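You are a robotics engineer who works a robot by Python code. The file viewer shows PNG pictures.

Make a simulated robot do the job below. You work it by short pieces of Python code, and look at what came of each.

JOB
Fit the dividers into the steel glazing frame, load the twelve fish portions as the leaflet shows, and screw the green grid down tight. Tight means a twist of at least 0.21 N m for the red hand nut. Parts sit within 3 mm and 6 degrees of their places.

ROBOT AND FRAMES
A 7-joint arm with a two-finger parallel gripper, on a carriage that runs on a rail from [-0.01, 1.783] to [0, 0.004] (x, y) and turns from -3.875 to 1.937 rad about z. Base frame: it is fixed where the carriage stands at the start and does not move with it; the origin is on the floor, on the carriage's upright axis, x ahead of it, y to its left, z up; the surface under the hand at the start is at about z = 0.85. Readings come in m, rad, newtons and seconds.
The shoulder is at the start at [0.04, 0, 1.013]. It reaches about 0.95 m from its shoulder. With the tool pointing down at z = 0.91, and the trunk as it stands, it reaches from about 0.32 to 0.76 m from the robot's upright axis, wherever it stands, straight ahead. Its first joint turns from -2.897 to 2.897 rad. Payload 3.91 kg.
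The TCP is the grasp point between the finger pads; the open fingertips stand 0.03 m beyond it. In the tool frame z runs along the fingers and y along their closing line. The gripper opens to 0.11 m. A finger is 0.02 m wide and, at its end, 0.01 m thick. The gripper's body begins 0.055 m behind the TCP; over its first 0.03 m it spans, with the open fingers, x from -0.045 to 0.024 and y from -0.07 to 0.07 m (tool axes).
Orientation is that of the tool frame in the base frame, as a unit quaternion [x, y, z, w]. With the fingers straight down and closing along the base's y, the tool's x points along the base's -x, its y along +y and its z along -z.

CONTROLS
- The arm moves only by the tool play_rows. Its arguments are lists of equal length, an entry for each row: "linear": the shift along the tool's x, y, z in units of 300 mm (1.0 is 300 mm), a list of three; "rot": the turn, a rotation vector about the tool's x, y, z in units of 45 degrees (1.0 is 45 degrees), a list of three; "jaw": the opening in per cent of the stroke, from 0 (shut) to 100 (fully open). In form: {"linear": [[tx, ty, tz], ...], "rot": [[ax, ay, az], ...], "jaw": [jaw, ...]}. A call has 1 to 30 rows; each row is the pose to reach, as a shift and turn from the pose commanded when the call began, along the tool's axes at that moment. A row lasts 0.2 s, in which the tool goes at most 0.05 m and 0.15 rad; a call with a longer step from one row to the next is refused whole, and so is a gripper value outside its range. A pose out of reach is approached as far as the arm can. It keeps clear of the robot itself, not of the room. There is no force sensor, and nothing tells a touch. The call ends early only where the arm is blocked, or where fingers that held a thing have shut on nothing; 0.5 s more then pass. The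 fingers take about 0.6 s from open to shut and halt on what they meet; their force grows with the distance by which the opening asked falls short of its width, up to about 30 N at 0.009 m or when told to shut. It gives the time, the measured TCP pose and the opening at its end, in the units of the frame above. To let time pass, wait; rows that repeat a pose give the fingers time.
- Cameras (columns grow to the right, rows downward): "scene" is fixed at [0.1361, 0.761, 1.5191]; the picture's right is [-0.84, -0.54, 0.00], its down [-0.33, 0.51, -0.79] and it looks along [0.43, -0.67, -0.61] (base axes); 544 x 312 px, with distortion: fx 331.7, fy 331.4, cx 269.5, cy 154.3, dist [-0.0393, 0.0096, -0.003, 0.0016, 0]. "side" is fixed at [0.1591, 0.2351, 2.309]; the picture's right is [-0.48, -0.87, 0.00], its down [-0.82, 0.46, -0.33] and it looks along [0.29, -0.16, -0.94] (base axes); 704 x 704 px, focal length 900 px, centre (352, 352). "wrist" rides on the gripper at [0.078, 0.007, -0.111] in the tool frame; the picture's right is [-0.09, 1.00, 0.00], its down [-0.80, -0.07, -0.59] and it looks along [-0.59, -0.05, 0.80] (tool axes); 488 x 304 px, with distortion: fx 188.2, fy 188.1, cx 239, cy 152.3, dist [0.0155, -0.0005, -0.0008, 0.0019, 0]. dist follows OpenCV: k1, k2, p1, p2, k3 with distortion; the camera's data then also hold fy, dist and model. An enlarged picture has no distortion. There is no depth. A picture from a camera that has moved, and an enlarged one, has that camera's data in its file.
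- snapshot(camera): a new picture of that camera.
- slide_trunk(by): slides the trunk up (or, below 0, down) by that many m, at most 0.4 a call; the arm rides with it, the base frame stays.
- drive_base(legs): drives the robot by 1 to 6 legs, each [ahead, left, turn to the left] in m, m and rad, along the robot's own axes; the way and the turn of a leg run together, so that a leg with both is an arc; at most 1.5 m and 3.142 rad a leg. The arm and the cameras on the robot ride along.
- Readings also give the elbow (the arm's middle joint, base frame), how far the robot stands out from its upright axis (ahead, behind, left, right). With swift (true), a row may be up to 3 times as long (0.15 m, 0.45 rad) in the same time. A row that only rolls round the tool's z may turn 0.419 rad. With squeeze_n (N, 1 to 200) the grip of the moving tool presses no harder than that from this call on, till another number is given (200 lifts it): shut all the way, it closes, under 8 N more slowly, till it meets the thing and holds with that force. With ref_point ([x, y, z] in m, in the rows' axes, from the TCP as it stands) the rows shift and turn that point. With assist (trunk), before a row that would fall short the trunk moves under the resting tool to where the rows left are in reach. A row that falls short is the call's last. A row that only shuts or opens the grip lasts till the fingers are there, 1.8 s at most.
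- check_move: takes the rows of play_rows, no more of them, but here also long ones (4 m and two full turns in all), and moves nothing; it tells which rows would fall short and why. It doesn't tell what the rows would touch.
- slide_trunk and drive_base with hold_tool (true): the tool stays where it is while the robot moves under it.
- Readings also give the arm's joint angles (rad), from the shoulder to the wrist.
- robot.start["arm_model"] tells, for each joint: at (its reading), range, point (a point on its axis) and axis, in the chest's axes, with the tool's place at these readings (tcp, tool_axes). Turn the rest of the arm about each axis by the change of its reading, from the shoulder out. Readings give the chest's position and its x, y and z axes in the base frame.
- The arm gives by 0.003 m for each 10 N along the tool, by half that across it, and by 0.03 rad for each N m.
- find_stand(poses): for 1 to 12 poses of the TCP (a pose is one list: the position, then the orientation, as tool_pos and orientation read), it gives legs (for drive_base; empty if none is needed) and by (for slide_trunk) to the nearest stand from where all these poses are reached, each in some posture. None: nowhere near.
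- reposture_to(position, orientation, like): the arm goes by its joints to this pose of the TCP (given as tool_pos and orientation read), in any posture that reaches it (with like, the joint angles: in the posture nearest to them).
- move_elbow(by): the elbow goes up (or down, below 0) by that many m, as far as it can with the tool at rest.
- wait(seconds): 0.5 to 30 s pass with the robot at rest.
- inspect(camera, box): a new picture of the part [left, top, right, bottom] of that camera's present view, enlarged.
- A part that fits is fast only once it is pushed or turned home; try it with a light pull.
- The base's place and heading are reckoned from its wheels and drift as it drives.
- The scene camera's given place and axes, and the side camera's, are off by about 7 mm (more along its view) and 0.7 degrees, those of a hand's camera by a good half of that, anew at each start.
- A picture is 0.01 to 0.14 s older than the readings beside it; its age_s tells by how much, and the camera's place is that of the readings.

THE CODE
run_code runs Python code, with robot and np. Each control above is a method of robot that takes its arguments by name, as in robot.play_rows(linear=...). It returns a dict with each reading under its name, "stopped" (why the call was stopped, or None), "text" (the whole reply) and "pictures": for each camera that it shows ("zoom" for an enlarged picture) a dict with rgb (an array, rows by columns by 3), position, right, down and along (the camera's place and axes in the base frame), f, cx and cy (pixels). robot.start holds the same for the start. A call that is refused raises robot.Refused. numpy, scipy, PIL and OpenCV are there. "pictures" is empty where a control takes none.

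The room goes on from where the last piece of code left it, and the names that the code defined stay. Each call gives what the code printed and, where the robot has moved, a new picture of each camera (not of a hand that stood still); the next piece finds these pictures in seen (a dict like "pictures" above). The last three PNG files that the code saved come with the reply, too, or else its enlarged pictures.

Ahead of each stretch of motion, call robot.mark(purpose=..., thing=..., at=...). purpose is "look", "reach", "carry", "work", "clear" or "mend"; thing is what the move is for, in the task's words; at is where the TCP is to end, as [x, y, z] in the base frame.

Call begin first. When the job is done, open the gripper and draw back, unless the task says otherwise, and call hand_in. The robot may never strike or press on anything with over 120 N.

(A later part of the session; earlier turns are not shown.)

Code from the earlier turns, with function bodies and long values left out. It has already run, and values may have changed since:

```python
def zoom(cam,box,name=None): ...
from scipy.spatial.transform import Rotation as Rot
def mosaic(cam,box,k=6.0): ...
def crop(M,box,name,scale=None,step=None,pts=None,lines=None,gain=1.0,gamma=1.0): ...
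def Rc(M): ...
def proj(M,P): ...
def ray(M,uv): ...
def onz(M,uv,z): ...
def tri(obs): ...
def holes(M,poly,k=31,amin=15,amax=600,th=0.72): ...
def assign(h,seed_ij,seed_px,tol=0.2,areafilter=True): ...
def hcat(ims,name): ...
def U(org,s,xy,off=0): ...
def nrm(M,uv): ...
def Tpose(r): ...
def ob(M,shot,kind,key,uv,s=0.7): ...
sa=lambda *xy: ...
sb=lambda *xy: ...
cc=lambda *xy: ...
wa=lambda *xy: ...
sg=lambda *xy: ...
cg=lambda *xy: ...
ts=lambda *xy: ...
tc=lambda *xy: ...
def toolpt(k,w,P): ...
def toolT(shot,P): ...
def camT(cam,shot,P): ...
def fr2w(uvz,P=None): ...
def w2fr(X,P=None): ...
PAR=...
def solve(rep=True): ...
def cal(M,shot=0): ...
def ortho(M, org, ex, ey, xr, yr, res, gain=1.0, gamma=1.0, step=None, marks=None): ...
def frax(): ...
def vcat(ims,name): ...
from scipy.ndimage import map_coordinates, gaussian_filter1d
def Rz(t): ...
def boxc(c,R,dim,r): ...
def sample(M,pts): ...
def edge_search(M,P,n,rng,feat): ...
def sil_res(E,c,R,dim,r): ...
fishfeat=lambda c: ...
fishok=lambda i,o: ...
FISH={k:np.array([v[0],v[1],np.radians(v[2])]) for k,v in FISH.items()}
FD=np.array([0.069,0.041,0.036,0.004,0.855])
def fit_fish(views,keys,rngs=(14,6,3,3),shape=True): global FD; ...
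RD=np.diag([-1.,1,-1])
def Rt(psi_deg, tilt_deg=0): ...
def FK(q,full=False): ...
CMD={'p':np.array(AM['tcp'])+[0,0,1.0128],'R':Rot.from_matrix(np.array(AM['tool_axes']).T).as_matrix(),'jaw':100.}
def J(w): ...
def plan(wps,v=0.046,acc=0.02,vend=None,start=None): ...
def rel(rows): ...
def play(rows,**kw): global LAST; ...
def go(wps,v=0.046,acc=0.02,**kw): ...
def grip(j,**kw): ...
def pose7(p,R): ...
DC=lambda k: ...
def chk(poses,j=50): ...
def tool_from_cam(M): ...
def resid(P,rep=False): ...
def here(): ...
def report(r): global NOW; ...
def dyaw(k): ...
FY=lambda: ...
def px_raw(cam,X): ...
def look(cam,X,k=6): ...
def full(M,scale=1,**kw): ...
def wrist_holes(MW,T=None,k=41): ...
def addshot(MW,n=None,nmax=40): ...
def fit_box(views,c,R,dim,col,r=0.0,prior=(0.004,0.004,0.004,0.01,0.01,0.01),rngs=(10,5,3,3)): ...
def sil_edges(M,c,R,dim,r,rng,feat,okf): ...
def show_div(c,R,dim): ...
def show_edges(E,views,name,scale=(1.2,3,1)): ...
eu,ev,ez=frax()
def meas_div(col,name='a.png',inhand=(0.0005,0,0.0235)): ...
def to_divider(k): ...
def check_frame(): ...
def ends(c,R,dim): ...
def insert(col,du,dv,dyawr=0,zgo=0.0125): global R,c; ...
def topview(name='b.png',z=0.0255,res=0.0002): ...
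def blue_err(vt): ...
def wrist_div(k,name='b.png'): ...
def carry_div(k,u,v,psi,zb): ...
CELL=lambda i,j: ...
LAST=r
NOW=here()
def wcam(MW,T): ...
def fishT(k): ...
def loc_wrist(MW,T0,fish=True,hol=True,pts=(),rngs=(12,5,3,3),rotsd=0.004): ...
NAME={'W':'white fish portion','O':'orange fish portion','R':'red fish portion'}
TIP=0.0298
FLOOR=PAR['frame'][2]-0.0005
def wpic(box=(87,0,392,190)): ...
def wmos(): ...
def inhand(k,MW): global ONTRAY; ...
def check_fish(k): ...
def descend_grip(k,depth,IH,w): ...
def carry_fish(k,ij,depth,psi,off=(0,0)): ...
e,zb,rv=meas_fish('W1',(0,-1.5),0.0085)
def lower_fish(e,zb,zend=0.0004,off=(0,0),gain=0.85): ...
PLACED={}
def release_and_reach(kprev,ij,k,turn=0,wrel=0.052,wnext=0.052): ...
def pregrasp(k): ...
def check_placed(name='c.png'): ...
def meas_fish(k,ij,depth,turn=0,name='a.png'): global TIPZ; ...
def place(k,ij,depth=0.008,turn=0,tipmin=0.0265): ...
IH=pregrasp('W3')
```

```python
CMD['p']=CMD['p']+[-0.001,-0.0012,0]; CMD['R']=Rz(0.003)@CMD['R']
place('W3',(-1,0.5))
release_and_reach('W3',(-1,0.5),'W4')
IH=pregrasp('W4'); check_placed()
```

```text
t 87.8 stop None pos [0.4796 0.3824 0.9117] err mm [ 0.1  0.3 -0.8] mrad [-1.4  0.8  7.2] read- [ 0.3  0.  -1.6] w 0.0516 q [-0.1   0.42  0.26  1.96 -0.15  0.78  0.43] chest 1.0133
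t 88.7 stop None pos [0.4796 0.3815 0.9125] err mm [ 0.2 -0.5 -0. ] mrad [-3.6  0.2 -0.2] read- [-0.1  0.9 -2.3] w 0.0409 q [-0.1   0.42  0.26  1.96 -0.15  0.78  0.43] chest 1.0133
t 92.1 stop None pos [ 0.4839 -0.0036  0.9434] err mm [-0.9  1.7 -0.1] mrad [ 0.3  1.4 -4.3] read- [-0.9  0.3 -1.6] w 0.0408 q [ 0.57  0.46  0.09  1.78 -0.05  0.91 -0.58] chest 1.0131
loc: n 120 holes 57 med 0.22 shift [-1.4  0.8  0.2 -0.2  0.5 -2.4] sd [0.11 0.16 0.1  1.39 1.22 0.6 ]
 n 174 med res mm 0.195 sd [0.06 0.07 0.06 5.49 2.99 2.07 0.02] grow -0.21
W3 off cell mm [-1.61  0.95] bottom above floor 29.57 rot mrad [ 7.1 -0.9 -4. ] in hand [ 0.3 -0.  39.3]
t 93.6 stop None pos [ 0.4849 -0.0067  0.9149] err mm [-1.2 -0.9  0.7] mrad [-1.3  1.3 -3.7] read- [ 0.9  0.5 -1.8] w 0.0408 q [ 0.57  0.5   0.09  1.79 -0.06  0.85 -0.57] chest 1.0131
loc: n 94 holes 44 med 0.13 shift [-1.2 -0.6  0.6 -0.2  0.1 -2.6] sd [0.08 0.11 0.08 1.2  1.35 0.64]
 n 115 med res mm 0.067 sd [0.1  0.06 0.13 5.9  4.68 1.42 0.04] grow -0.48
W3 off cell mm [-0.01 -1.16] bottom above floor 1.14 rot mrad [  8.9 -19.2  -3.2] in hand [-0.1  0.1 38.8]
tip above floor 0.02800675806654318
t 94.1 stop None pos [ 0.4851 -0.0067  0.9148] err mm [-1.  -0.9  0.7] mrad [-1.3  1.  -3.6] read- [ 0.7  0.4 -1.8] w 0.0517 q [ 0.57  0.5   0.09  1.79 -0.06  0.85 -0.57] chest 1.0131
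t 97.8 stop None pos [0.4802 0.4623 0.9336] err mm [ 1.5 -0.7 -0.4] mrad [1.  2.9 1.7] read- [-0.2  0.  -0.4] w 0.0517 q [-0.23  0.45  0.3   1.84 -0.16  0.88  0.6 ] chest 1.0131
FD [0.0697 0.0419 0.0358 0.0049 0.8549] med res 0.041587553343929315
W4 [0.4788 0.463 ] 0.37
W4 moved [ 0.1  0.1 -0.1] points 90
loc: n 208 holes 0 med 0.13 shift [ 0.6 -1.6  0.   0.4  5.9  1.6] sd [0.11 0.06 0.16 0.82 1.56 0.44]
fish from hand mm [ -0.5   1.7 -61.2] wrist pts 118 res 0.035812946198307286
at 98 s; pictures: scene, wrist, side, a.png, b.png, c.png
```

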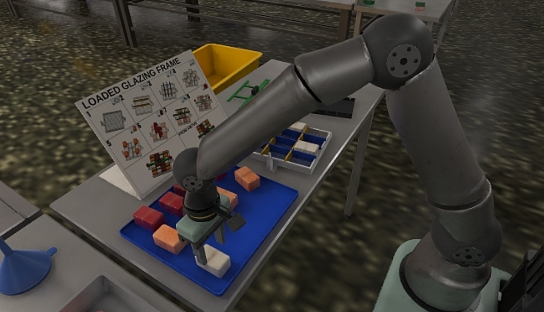

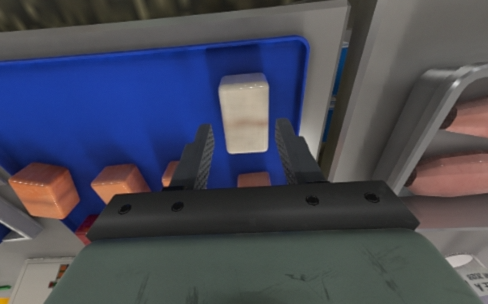

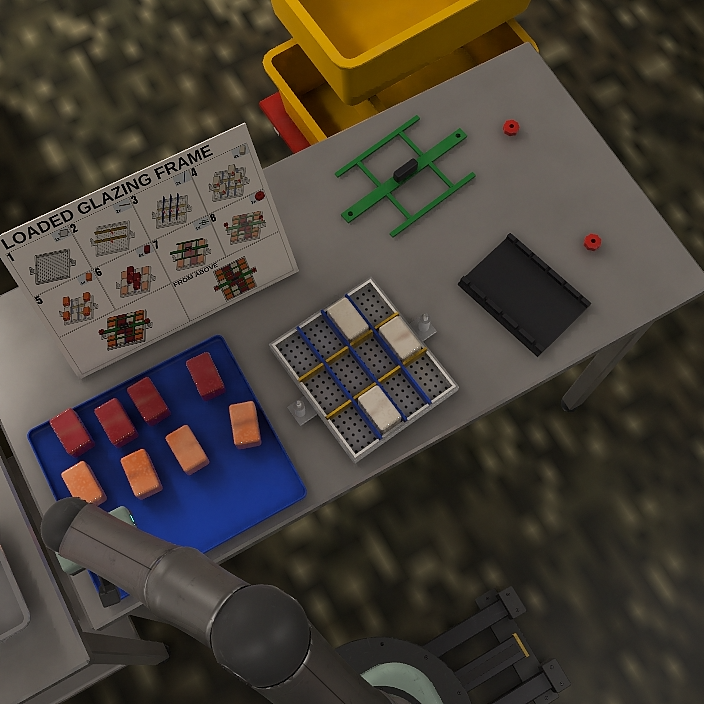

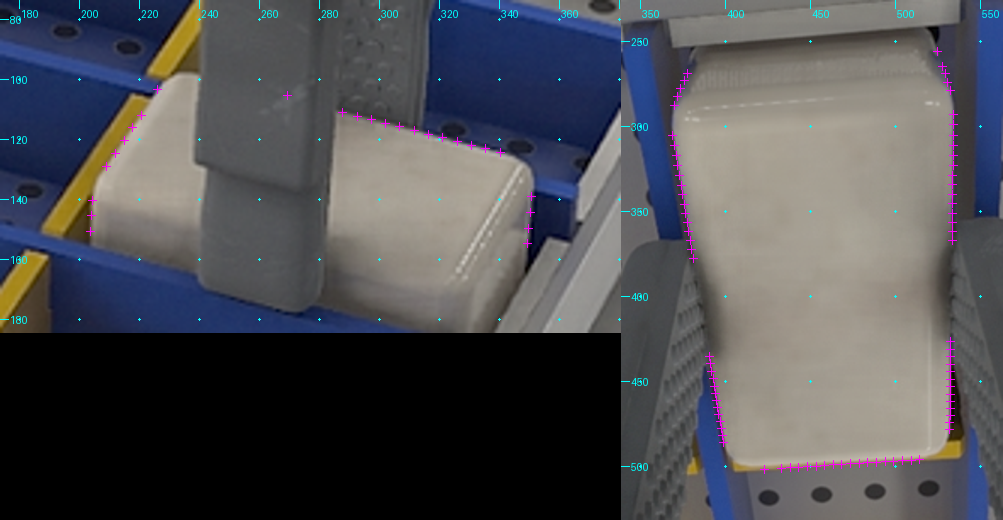

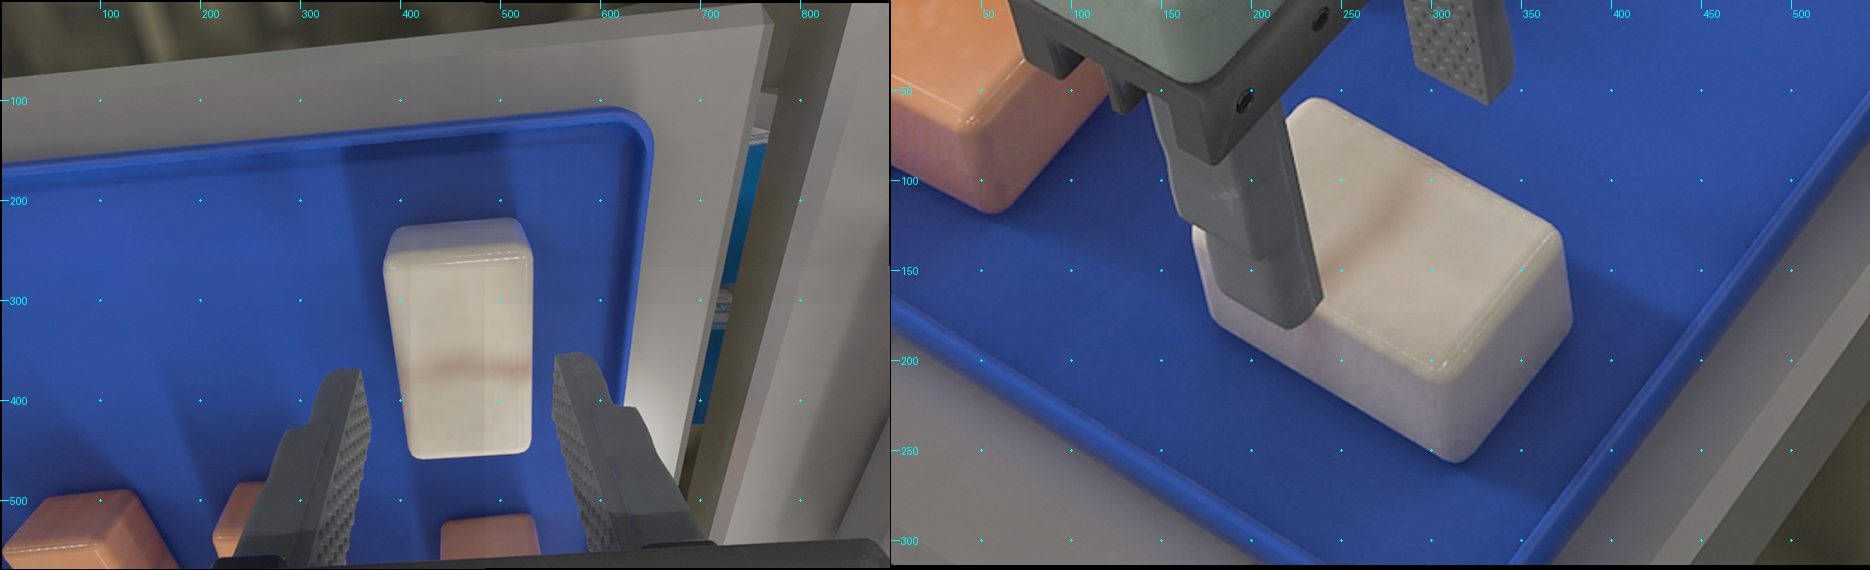

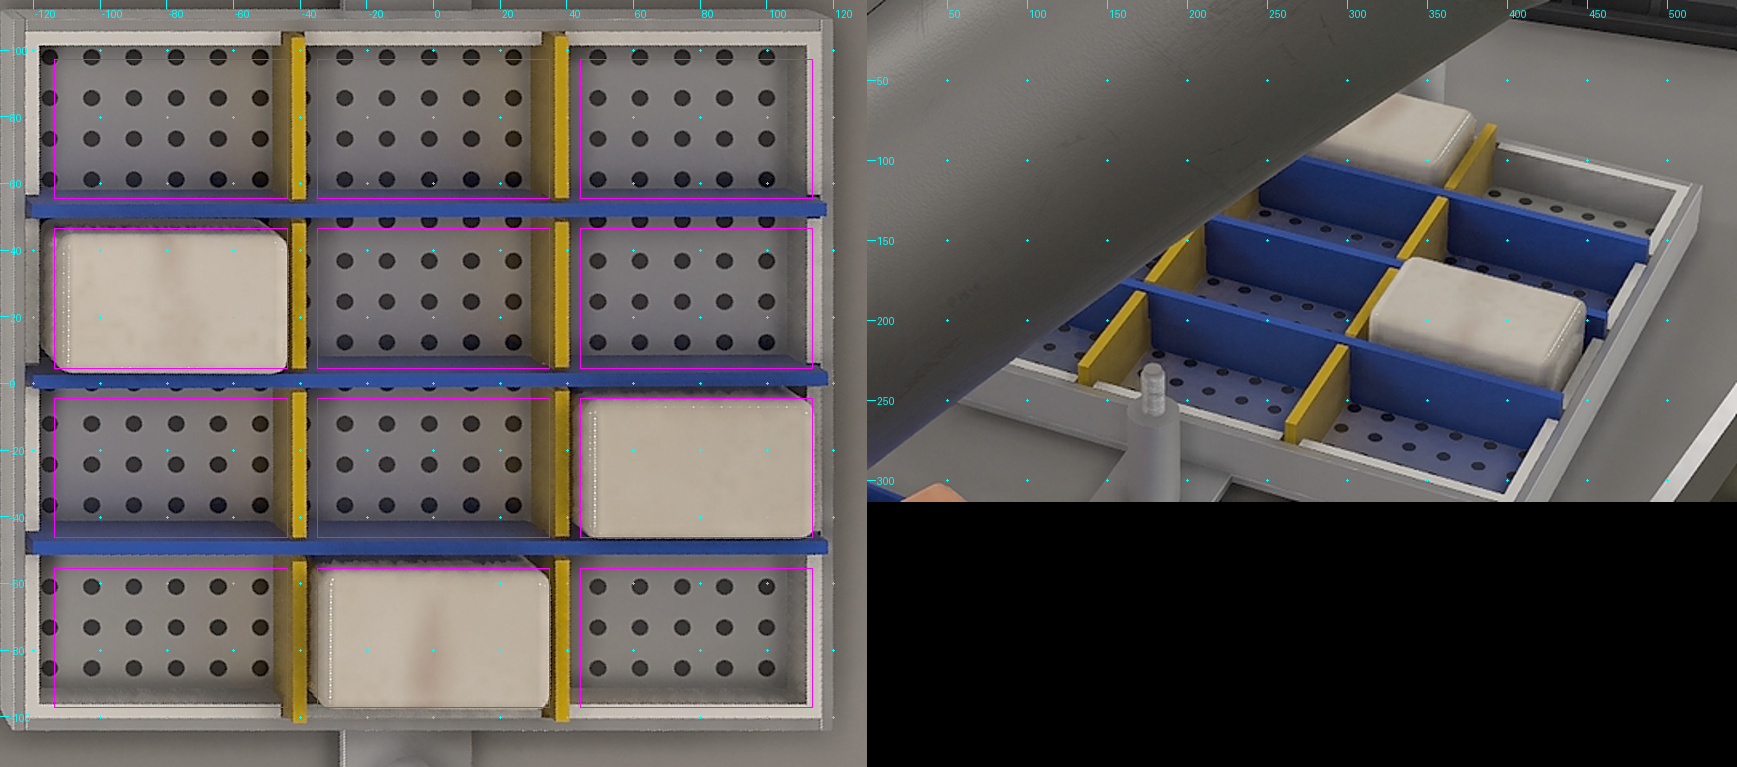

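```python
def lower_fish(e,zb,zend=0.0004,off=(0,0),gain=0.85):
    p=CMD['p']-gain*(e[0]-off[0])*eu-0.55*(e[1]-off[1])*ev
    go([(p-0.004*ez,None,None,0.002,0.006),(p-(zb-zend)*ez,None,None,0,0.011)],acc=0.01)
def descend_grip(k,depth,IH,w):
    d=CMD['R']@IH[0]
    g=CMD['p']+np.r_[0.8*d[0],0.5*d[1],d[2]+FD[2]/2-depth+TIP]
    robot.mark(purpose='reach',thing=NAME[k[0]],at=[*map(float,g)])
    go([(g,None,None,0,0.012)])
    assert abs(NOW[0][2]-g[2])<0.0035
    grip(0,squeeze_n=12)
    assert abs(LAST['gripper_width']-w)<0.004
place('W4',(0,1.5))
release_and_reach('W4',(0,1.5),'O1',wrel=0.049)
IH=pregrasp('O1'); check_placed()
```

```text
t 98.8 stop None pos [0.4786 0.4632 0.9126] err mm [ 0.3 -0.6  0. ] mrad [-0.8  4.   1.8] read- [ 0.7  1.1 -0.9] w 0.0517 q [-0.24  0.48  0.29  1.86 -0.18  0.83  0.61] chest 1.0131
t 99.8 stop None pos [0.4787 0.4631 0.9127] err mm [ 0.4 -0.7  0.1] mrad [0.2 3.9 1.7] read- [ 0.6  1.1 -0.9] w 0.0406 q [-0.24  0.48  0.29  1.86 -0.18  0.83  0.61] chest 1.0131
t 103.5 stop None pos [0.5577 0.0539 0.9436] err mm [ 0.7 -0.8  0. ] mrad [0.8 1.6 2.7] read- [-1.5  2.  -1.8] w 0.0405 q [ 0.43  0.56  0.12  1.61 -0.07  0.98 -0.41] chest 1.0131
loc: n 120 holes 57 med 0.15 shift [-0.  -0.9 -0.4  2.5  2.3  3.3] sd [0.08 0.09 0.12 1.   0.86 0.33]
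 n 165 med res mm 0.082 sd [0.06 0.08 0.08 5.27 3.14 2.41 0.02] grow -0.08
W4 off cell mm [ 0.26 -0.28] bottom above floor 28.79 rot mrad [  2.7 -13.8   6.5] in hand [-0.5  0.5 39.5]
t 104.7 stop None pos [0.5565 0.0545 0.9141] err mm [-0.3 -0.3 -0.9] mrad [0.9 1.9 3.7] read- [ 0.4 -1.1 -0.6] w 0.0405 q [ 0.45  0.6   0.14  1.63 -0.1   0.92 -0.39] chest 1.0127
loc: n 98 holes 46 med 0.15 shift [-0.3 -0.8  0.   2.5  2.   3.2] sd [0.07 0.07 0.11 0.98 1.   0.34]
 n 102 med res mm 0.042 sd [0.08 0.06 0.13 6.03 4.36 1.4  0.03] grow -0.52
W4 off cell mm [ 0.32 -0.41] bottom above floor 1.51 rot mrad [ 15.6 -16.2   1. ] in hand [-1.   0.1 38.7]
tip above floor 0.028271022983410776
t 105.2 stop None pos [0.5565 0.0545 0.9139] err mm [-0.3 -0.3 -1. ] mrad [0.9 2.7 3.9] read- [ 0.5 -1.1 -0.5] w 0.0487 q [ 0.45  0.6   0.14  1.63 -0.1   0.92 -0.39] chest 1.0127
t 107.3 stop None pos [0.5698 0.1982 0.9328] err mm [ 0.5 -0.7 -1.2] mrad [-0.1  7.9  1.9] read- [ 0.6  0.7 -0.2] w 0.0515 q [ 0.14  0.52  0.09  1.69 -0.05  0.94  0.27] chest 1.0127
FD [0.0697 0.0419 0.0358 0.0049 0.8549] med res 0.03588684950484901
O1 [0.5696 0.1986] -17.75
O1 moved [ 0.3 -0.3  2.8] points 52
loc: n 283 holes 0 med 0.21 shift [ 0.  -1.3  0.4  2.2  9.   3.9] sd [0.12 0.09 0.13 1.21 1.51 0.54]
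fish from hand mm [  0.2   1.1 -61.6] wrist pts 117 res 0.049740541516383324
at 107 s; pictures: scene, wrist, side, a.png, b.png, c.png
```

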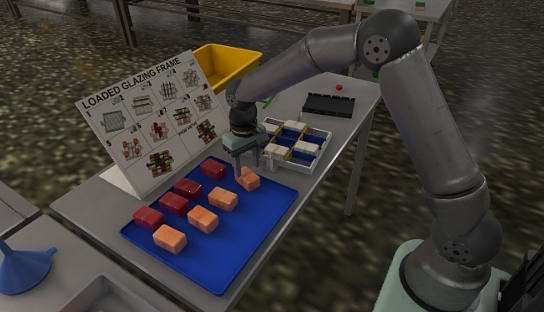

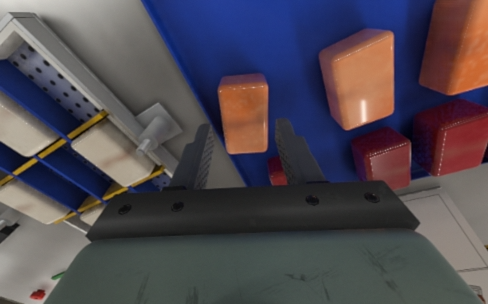

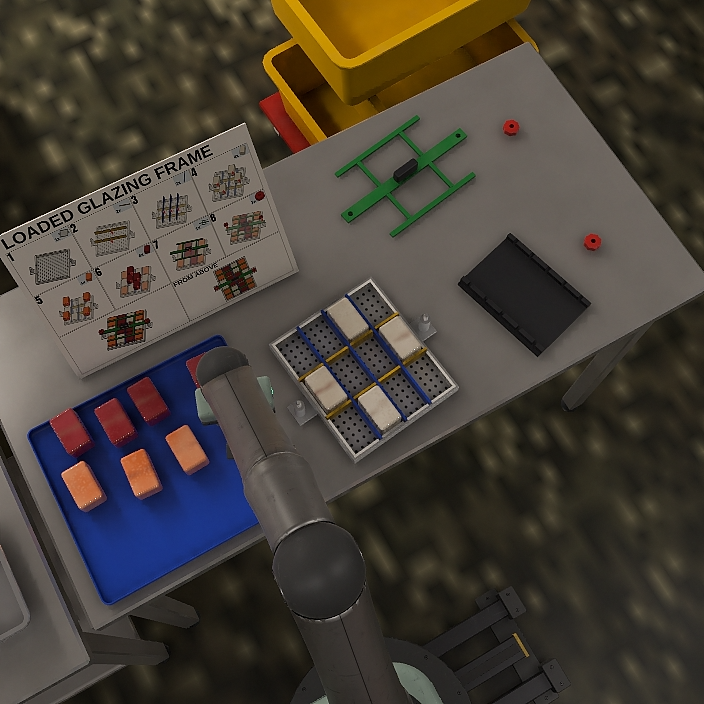

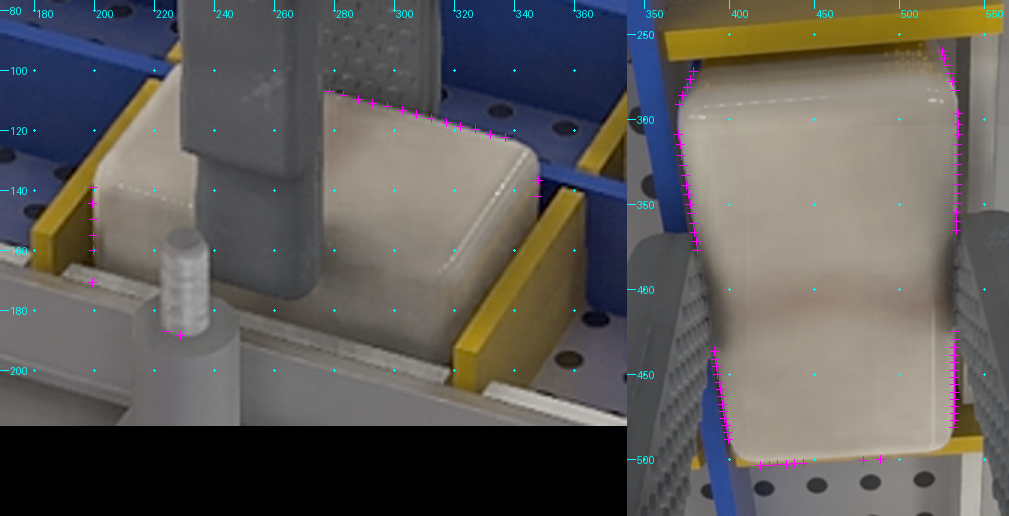

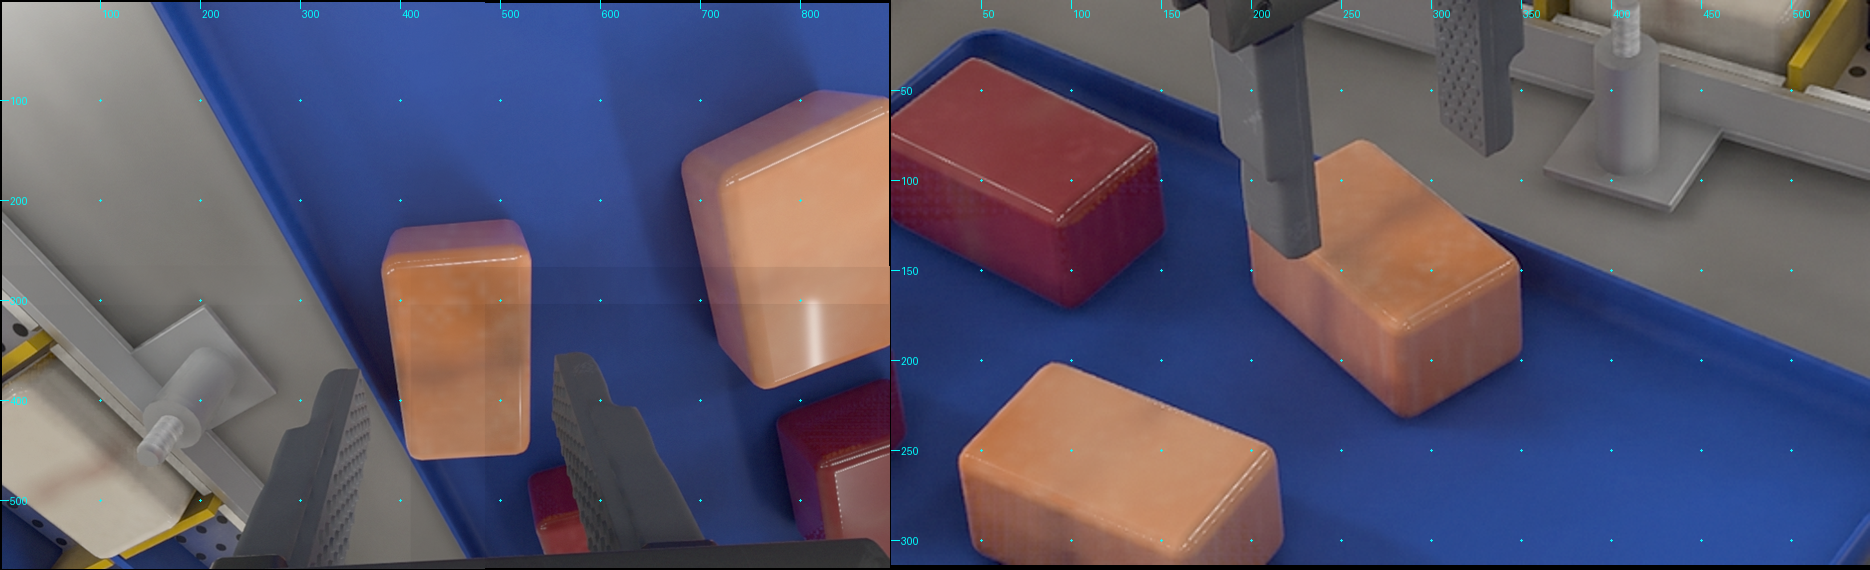

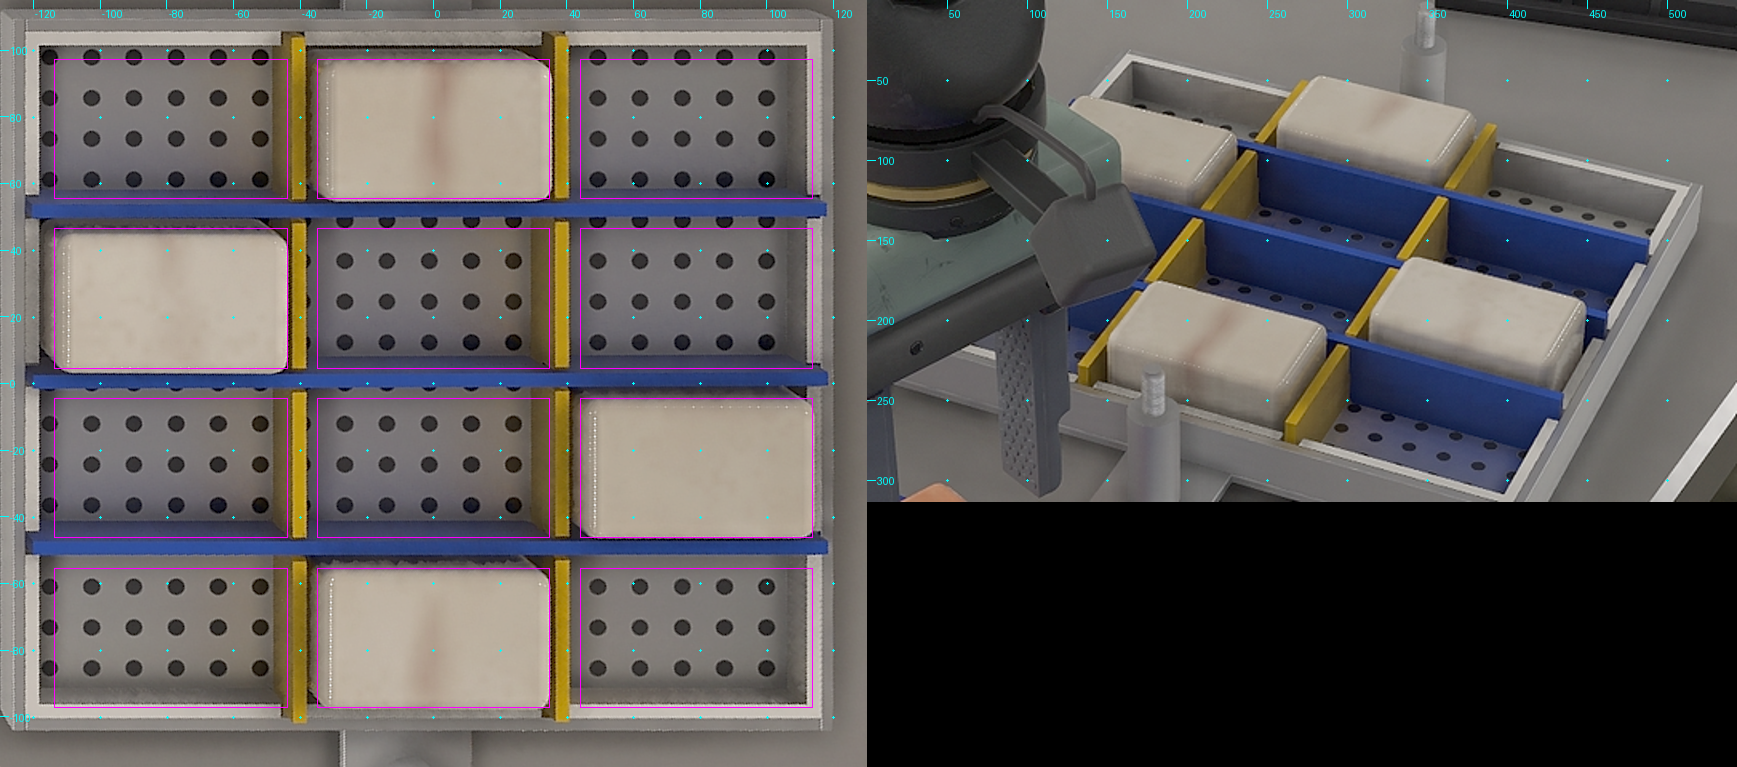

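```python
CMD['p']=CMD['p']+[0,-0.0006,0]
place('O1',(1,-1.5),depth=0.007,tipmin=0.0357)
```

```text
t 108.4 stop None pos [0.5707 0.1982 0.9132] err mm [ 1.2 -0.6  0.1] mrad [1.4 8.8 1.8] read- [-1.   0.3 -1.6] w 0.0515 q [ 0.14  0.56  0.08  1.7  -0.06  0.89  0.28] chest 1.0127
t 109.4 stop None pos [0.5705 0.1981 0.9134] err mm [ 0.9 -0.7  0.3] mrad [1.1 8.7 2. ] read- [-1.   0.3 -1.6] w 0.0409 q [ 0.14  0.56  0.08  1.7  -0.06  0.89  0.28] chest 1.0127
t 112.5 stop None pos [ 0.6521 -0.0882  0.9432] err mm [-1.5 -0.8 -1.3] mrad [0.5 4.6 3.2] read- [1.1 1.3 0.5] w 0.0405 q [ 0.53  0.99  0.1   0.8  -0.09  1.35 -0.58] chest 1.0127
loc: n 74 holes 34 med 0.14 shift [-1.1  0.2  0.4 -1.4  3.9  1.7] sd [0.21 0.21 0.39 2.71 1.96 0.67]
 n 170 med res mm 0.14 sd [0.07 0.06 0.06 4.97 3.09 1.8  0.02] grow -0.36
O1 off cell mm [-1.69  0.6 ] bottom above floor 30.25 rot mrad [27.3 -3.5  4.8] in hand [ 0.4  0.3 39.9]
t 113.5 stop None pos [ 0.6547 -0.0886  0.9223] err mm [-0.1 -1.   0.3] mrad [0.7 4.  1.3] read- [-0.1  2.2 -1.1] w 0.0405 q [ 0.53  1.01  0.1   0.82 -0.09  1.31 -0.57] chest 1.0127
loc: n 66 holes 30 med 0.12 shift [-0.5 -0.   1.6 -1.2  3.7  1.7] sd [0.16 0.17 0.39 2.93 1.94 0.7 ]
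 n 121 med res mm 0.03 sd [0.08 0.05 0.11 4.65 3.68 1.37 0.03] grow -0.48
O1 off cell mm [ 0.71 -0.22] bottom above floor 8.72 rot mrad [ 6.4 -5.8  0.7] in hand [-0.1  0.1 40.1]
tip above floor 0.03689744848729526
at 113 s; pictures: scene, wrist, side, a.png
```

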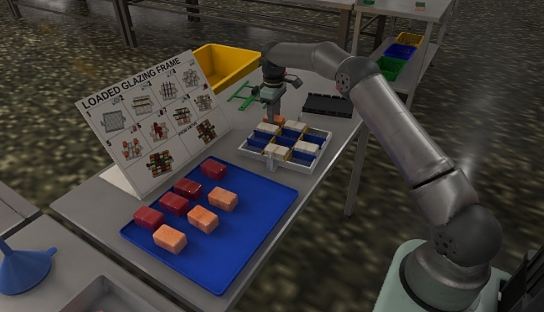

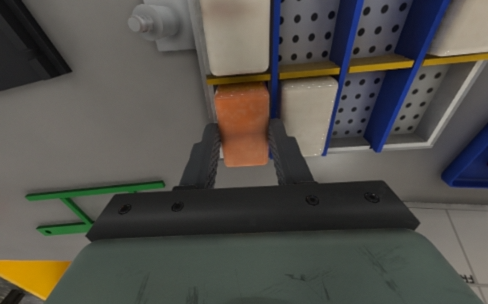

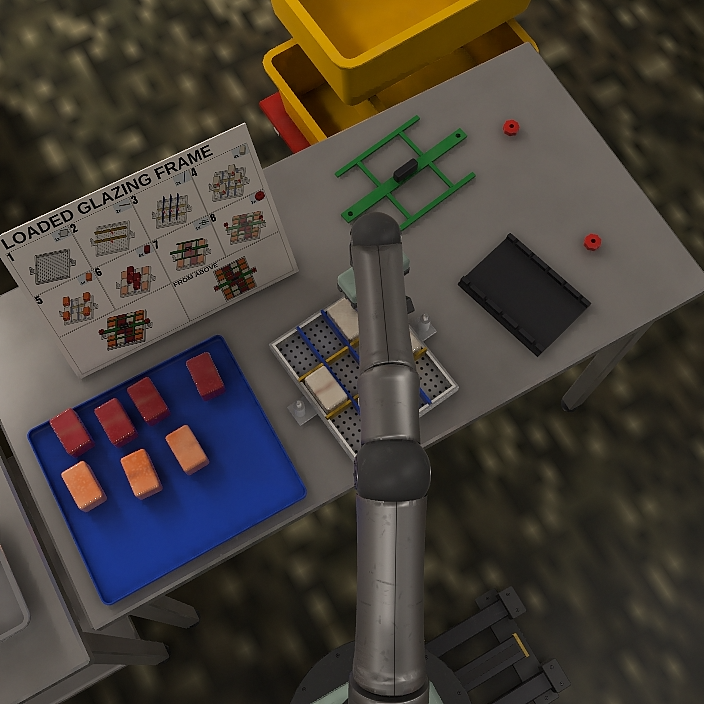

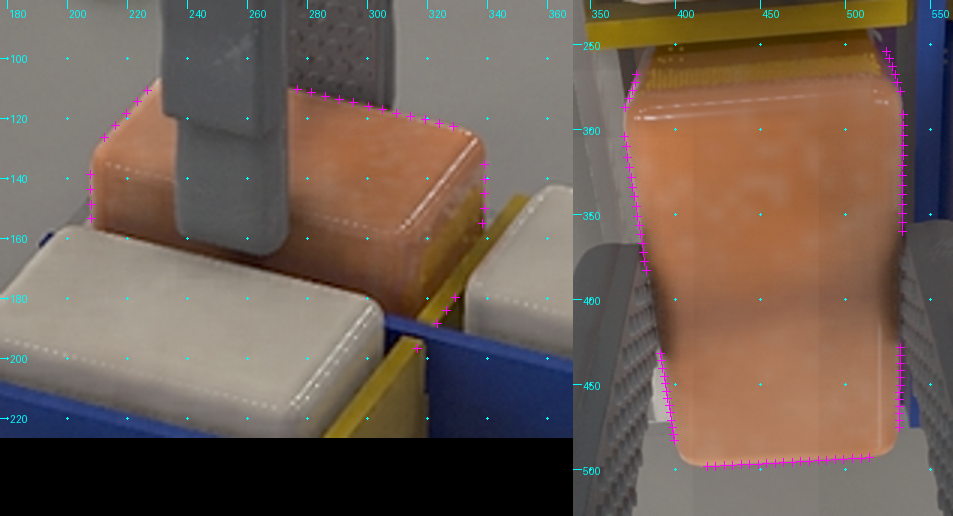

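```python
def release_and_reach(kprev,ij,k,turn=0,wrel=0.052,wnext=0.052,sink=0.0):
    p=CMD['p']; g=np.r_[FISH[k][:2],0.934]
    robot.mark(purpose='clear',thing=NAME[kprev[0]],at=[float(p[0]),float(p[1]),0.965])
    play([(p-[0,0,sink],CMD['R'],J(wrel))]); PLACED[kprev]=ij
    robot.mark(purpose='reach',thing=NAME[k[0]],at=[float(g[0]),float(g[1]),0.912])
    go([(np.r_[p[:2],0.972],None,None,0.03),(np.r_[g[:2],0.968],Rt(np.degrees(FISH[k][2])+turn),J(wnext),0.03),(g,None,None,0,0.025)])
release_and_reach('O1',(1,-1.5),'O2',wrel=0.046,sink=0.001)
IH=pregrasp('O2'); check_placed()
```

```text
t 114.0 stop None pos [ 0.6544 -0.0886  0.9219] err mm [-0.4 -1.   1. ] mrad [2.5 2.1 1.2] read- [-0.1  2.2 -1. ] w 0.0454 q [ 0.53  1.01  0.1   0.82 -0.09  1.31 -0.57] chest 1.0128
t 117.2 stop None pos [0.5788 0.3009 0.9346] err mm [1.1 1.1 0.6] mrad [ 1.1 -1.4 -1.5] read- [-0.6 -1.  -1.8] w 0.0515 q [ 0.01  0.55  0.17  1.65 -0.11  0.95  0.14] chest 1.0129
FD [0.0697 0.0419 0.0358 0.0049 0.8549] med res 0.030585173544626226
O2 [0.578  0.2997] 3.36
O2 moved [ 0.3 -0.1 -1.3] points 77
loc: n 381 holes 0 med 0.18 shift [ 0.4  0.2  0.3  1.   2.2 -0.3] sd [0.08 0.05 0.08 0.6  1.05 0.35]
fish from hand mm [ -0.1  -0.3 -61.5] wrist pts 118 res 0.040877110268990914
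at 117 s; pictures: scene, wrist, side, b.png, c.png
```

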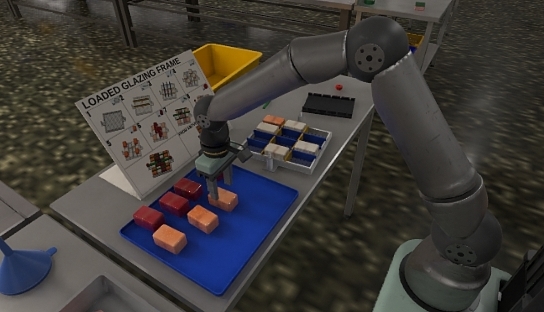

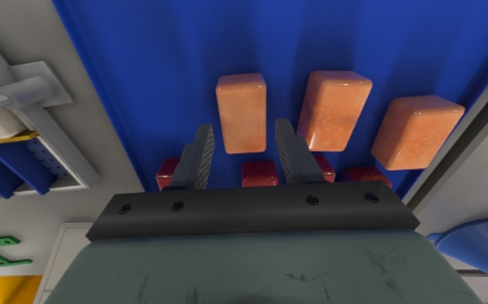

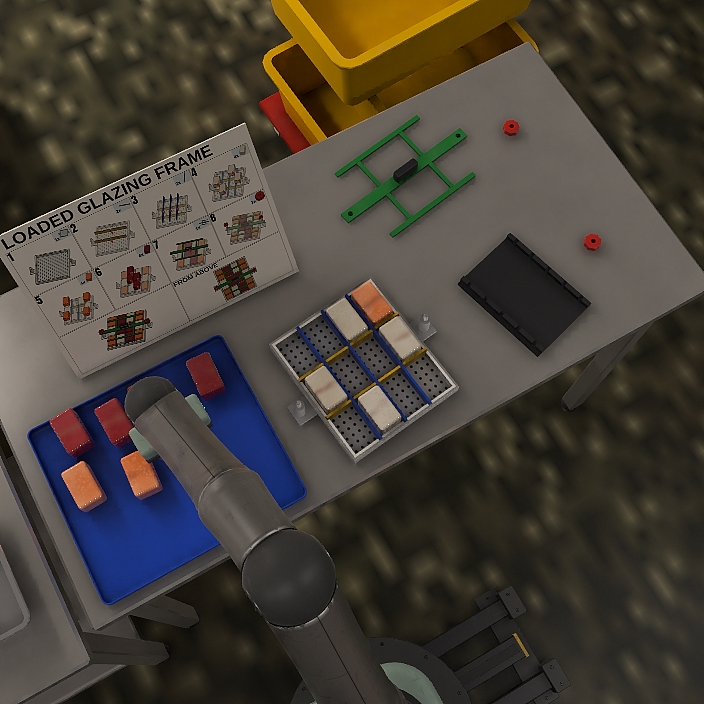

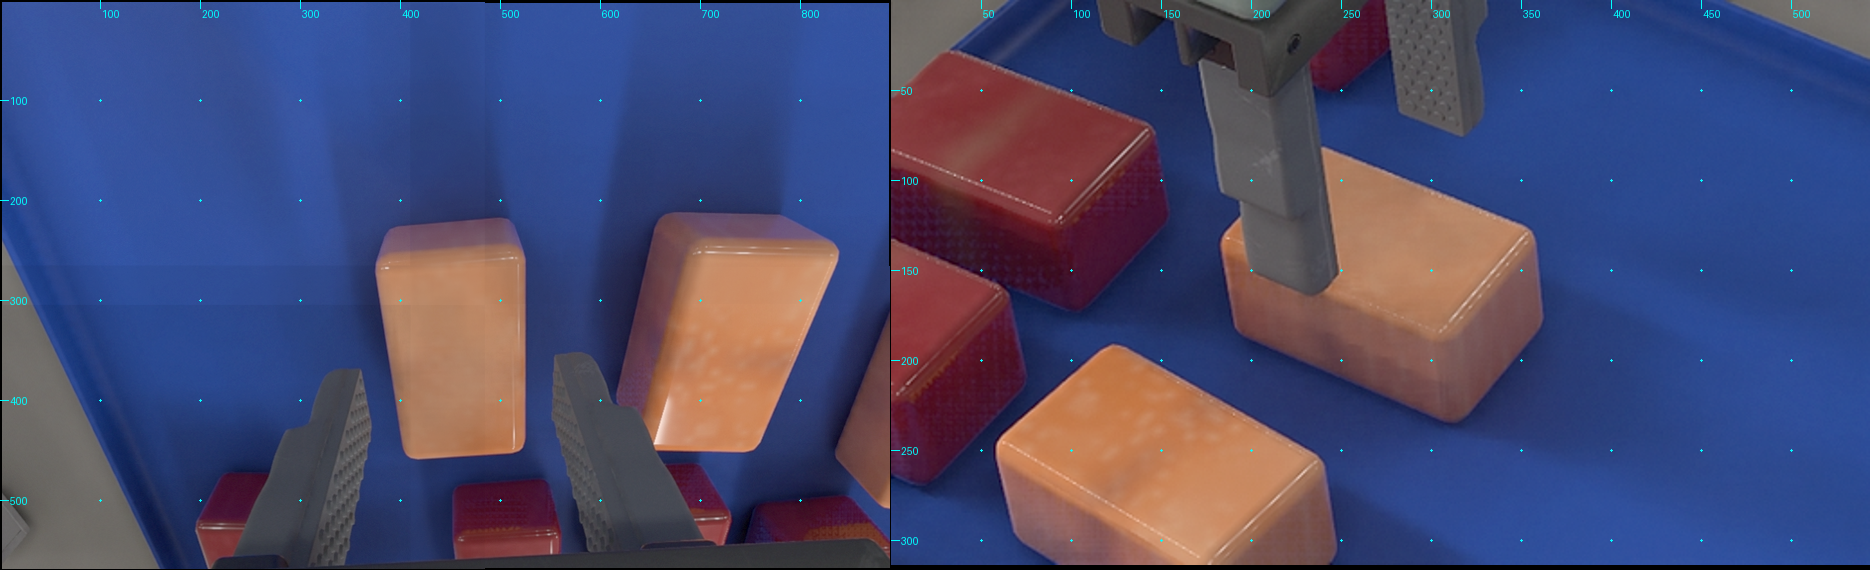

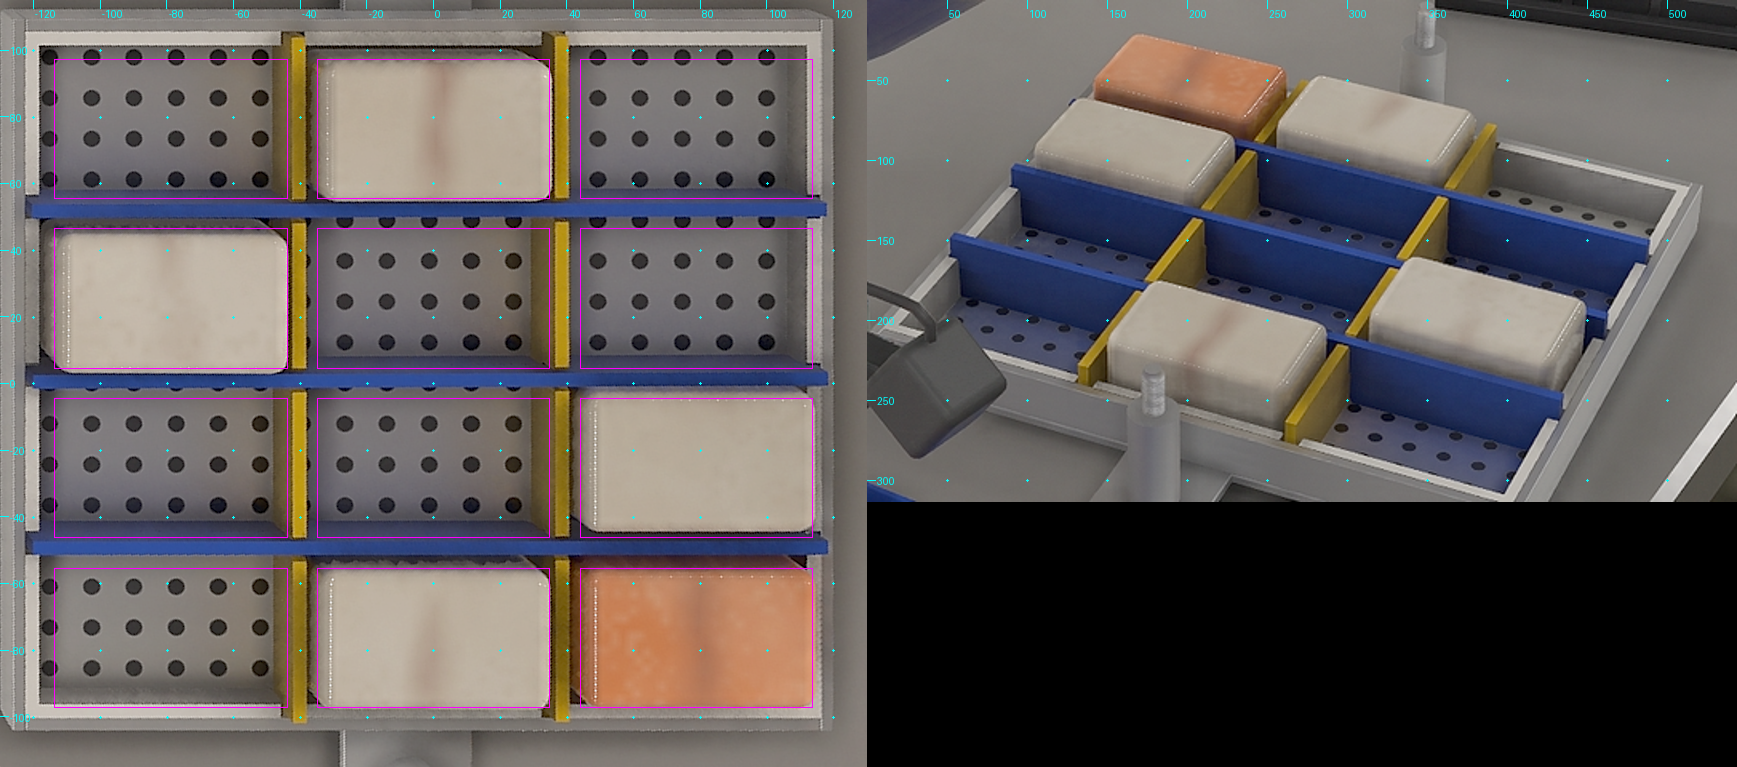

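```python
def measure_placed(M=None,name='c.png'):
    M=M or cal(mosaic('side',[262,262,470,470])); marks=[]; out={}
    for k,ij in PLACED.items():
        c=CELL(*ij); res=[]
        for ax,sg,half,span in ((0,1,FD[0]/2,0.014),(1,-1,FD[1]/2,0.027)):
            t=np.arange(-0.0045,0.0045,0.00005); pos=[]; ss=np.linspace(-span,span,8)
            for s0 in ss:
                q=np.zeros((9,len(t),3)); q[...,ax]=c[ax]+sg*(half+t)[None,:]; q[...,1-ax]=c[1-ax]+s0+np.linspace(-0.002,0.002,9)[:,None]; q[...,2]=0.0304
                col=sample(M,proj(M,fr2w(q))).mean(0)
                g=np.linalg.norm(gaussian_filter1d(col,3,axis=0,order=1),axis=1)
                i=[i for i in range(5,len(t)-5) if g[i]>=g[i-1] and g[i]>=g[i+1] and g[i]>0.45*g.max()]
                pos.append(t[i[0]] if i else np.nan)
            pos=np.array(pos)-0.00017; 
            sl=np.nanmedian((pos[4:]-pos[:4])/(ss[4:]-ss[:4])); res.append((sg*np.nanmedian(pos),sg*sl))
        e=np.array([res[0][0],res[1][0]]); out[k]=e
        print(k,ij,'off mm',(e*1000).round(1),'dist',round(np.linalg.norm(e)*1000,1),'yaw deg',round(np.degrees(res[1][1]),1))
        marks.append([c+e+np.array(s)*FD[:2]/2 for s in ((1,1),(1,-1),(-1,-1),(-1,1),(1,1))])
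    ortho(M,fr2w([0,0,0.0304]),eu,ev,(-0.13,0.13),(-0.115,0.115),0.0002,gamma=0.7,marks=marks).save(name)
    return out
OFF=measure_placed()
```

```text
W1 (0, -1.5) off mm [-0.4 -0.2] dist 0.5 yaw deg -0.4
W2 (1, -0.5) off mm [0.2 2.3] dist 2.3 yaw deg -0.0
W3 (-1, 0.5) off mm [-0.3 -1.2] dist 1.2 yaw deg -0.2
W4 (0, 1.5) off mm [ 0.1 -0.5] dist 0.5 yaw deg 0.1
O1 (1, -1.5) off mm [0.3 0.3] dist 0.4 yaw deg 0.2
at 117 s; pictures: c.png
```

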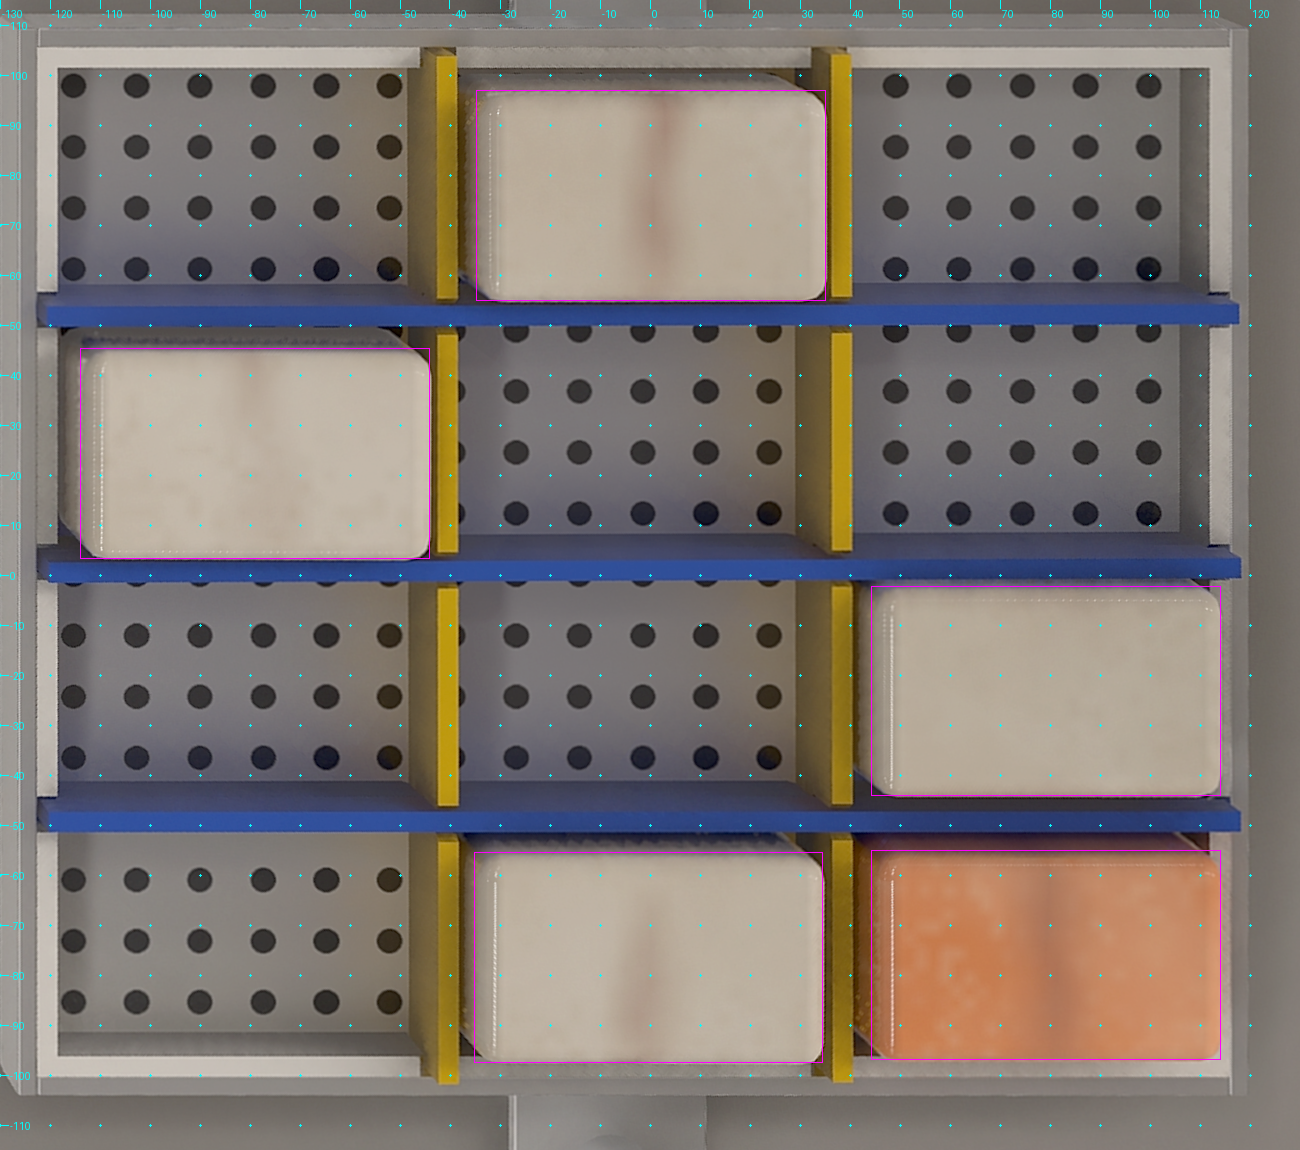

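```python
place('O2',(-1,-1.5))
release_and_reach('O2',(-1,-1.5),'O3')
IH=pregrasp('O3'); check_placed()
```

```text
t 118.3 stop None pos [0.5778 0.3014 0.9131] err mm [0.2 1.7 0.9] mrad [ 0.5 -1.1 -0.7] read- [ 0.5 -1.  -2.1] w 0.0515 q [ 0.01  0.58  0.16  1.67 -0.12  0.9   0.14] chest 1.0129
t 119.2 stop None pos [0.5779 0.3012 0.9132] err mm [0.3 1.5 1. ] mrad [ 0.9 -1.1 -0.9] read- [ 0.5 -0.9 -2.1] w 0.041 q [ 0.01  0.58  0.16  1.67 -0.11  0.9   0.14] chest 1.0129
t 122.9 stop None pos [ 0.4966 -0.107   0.9425] err mm [-0.5 -0.6 -1. ] mrad [-3.6  2.4  3.9] read- [1.1 2.  0.3] w 0.041 q [ 0.69  0.61  0.07  1.51 -0.05  1.02 -0.73] chest 1.0126
loc: n 48 holes 21 med 0.13 shift [-0.4  1.2  0.1 -1.4  1.7  2.8] sd [0.21 0.2  0.55 2.79 2.5  0.78]
 n 164 med res mm 0.116 sd [0.05 0.06 0.05 4.68 2.77 1.65 0.02] grow -0.34
O2 off cell mm [-1.03  1.32] bottom above floor 29.87 rot mrad [10.   0.9  1.6] in hand [ 0.7  0.1 38.9]
t 124.2 stop None pos [ 0.4977 -0.1063  0.9153] err mm [-0.2  0.7  1.5] mrad [-1.6  2.3  5.1] read- [-0.6  1.4 -2.2] w 0.041 q [ 0.69  0.65  0.07  1.53 -0.05  0.96 -0.73] chest 1.0126
loc: n 38 holes 16 med 0.1 shift [-0.3  0.6  0.5 -0.4  0.6  3.5] sd [0.21 0.19 0.51 2.97 3.19 1.18]
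 n 99 med res mm 0.039 sd [0.13 0.07 0.16 6.8  4.22 1.45 0.04] grow -0.43
O2 off cell mm [ 0.08 -0.18] bottom above floor 0.74 rot mrad [ 5.7 -4.2  3.9] in hand [ 0.4 -0.  38.8]
tip above floor 0.02763896470214877
t 124.8 stop None pos [ 0.4968 -0.1063  0.913 ] err mm [-1.1  0.7 -0.8] mrad [-1.3  0.7  6.7] read- [ 1.7 -1.3 -1.5] w 0.0519 q [ 0.69  0.65  0.07  1.53 -0.05  0.96 -0.73] chest 1.0126
t 128.4 stop None pos [0.5776 0.3818 0.9313] err mm [ 0.4  0.1 -2.7] mrad [-0.2  7.8  5.9] read- [ 0.3  0.9 -0.6] w 0.0519 q [-0.15  0.59  0.15  1.59 -0.1   0.98  0.37] chest 1.0126
FD [0.0697 0.0419 0.0358 0.0049 0.8549] med res 0.03744021207170538
O3 [0.5774 0.3817] -2.59
O3 moved [ 0.2  0.  -0. ] points 81
loc: n 316 holes 0 med 0.17 shift [ 0.2 -1.1 -2.  -0.4  8.3  5. ] sd [0.12 0.05 0.11 0.63 1.93 0.34]
fish from hand mm [  0.1   1.1 -59.1] wrist pts 118 res 0.04748979565250607
at 128 s; pictures: scene, wrist, side, a.png, b.png, c.png
```

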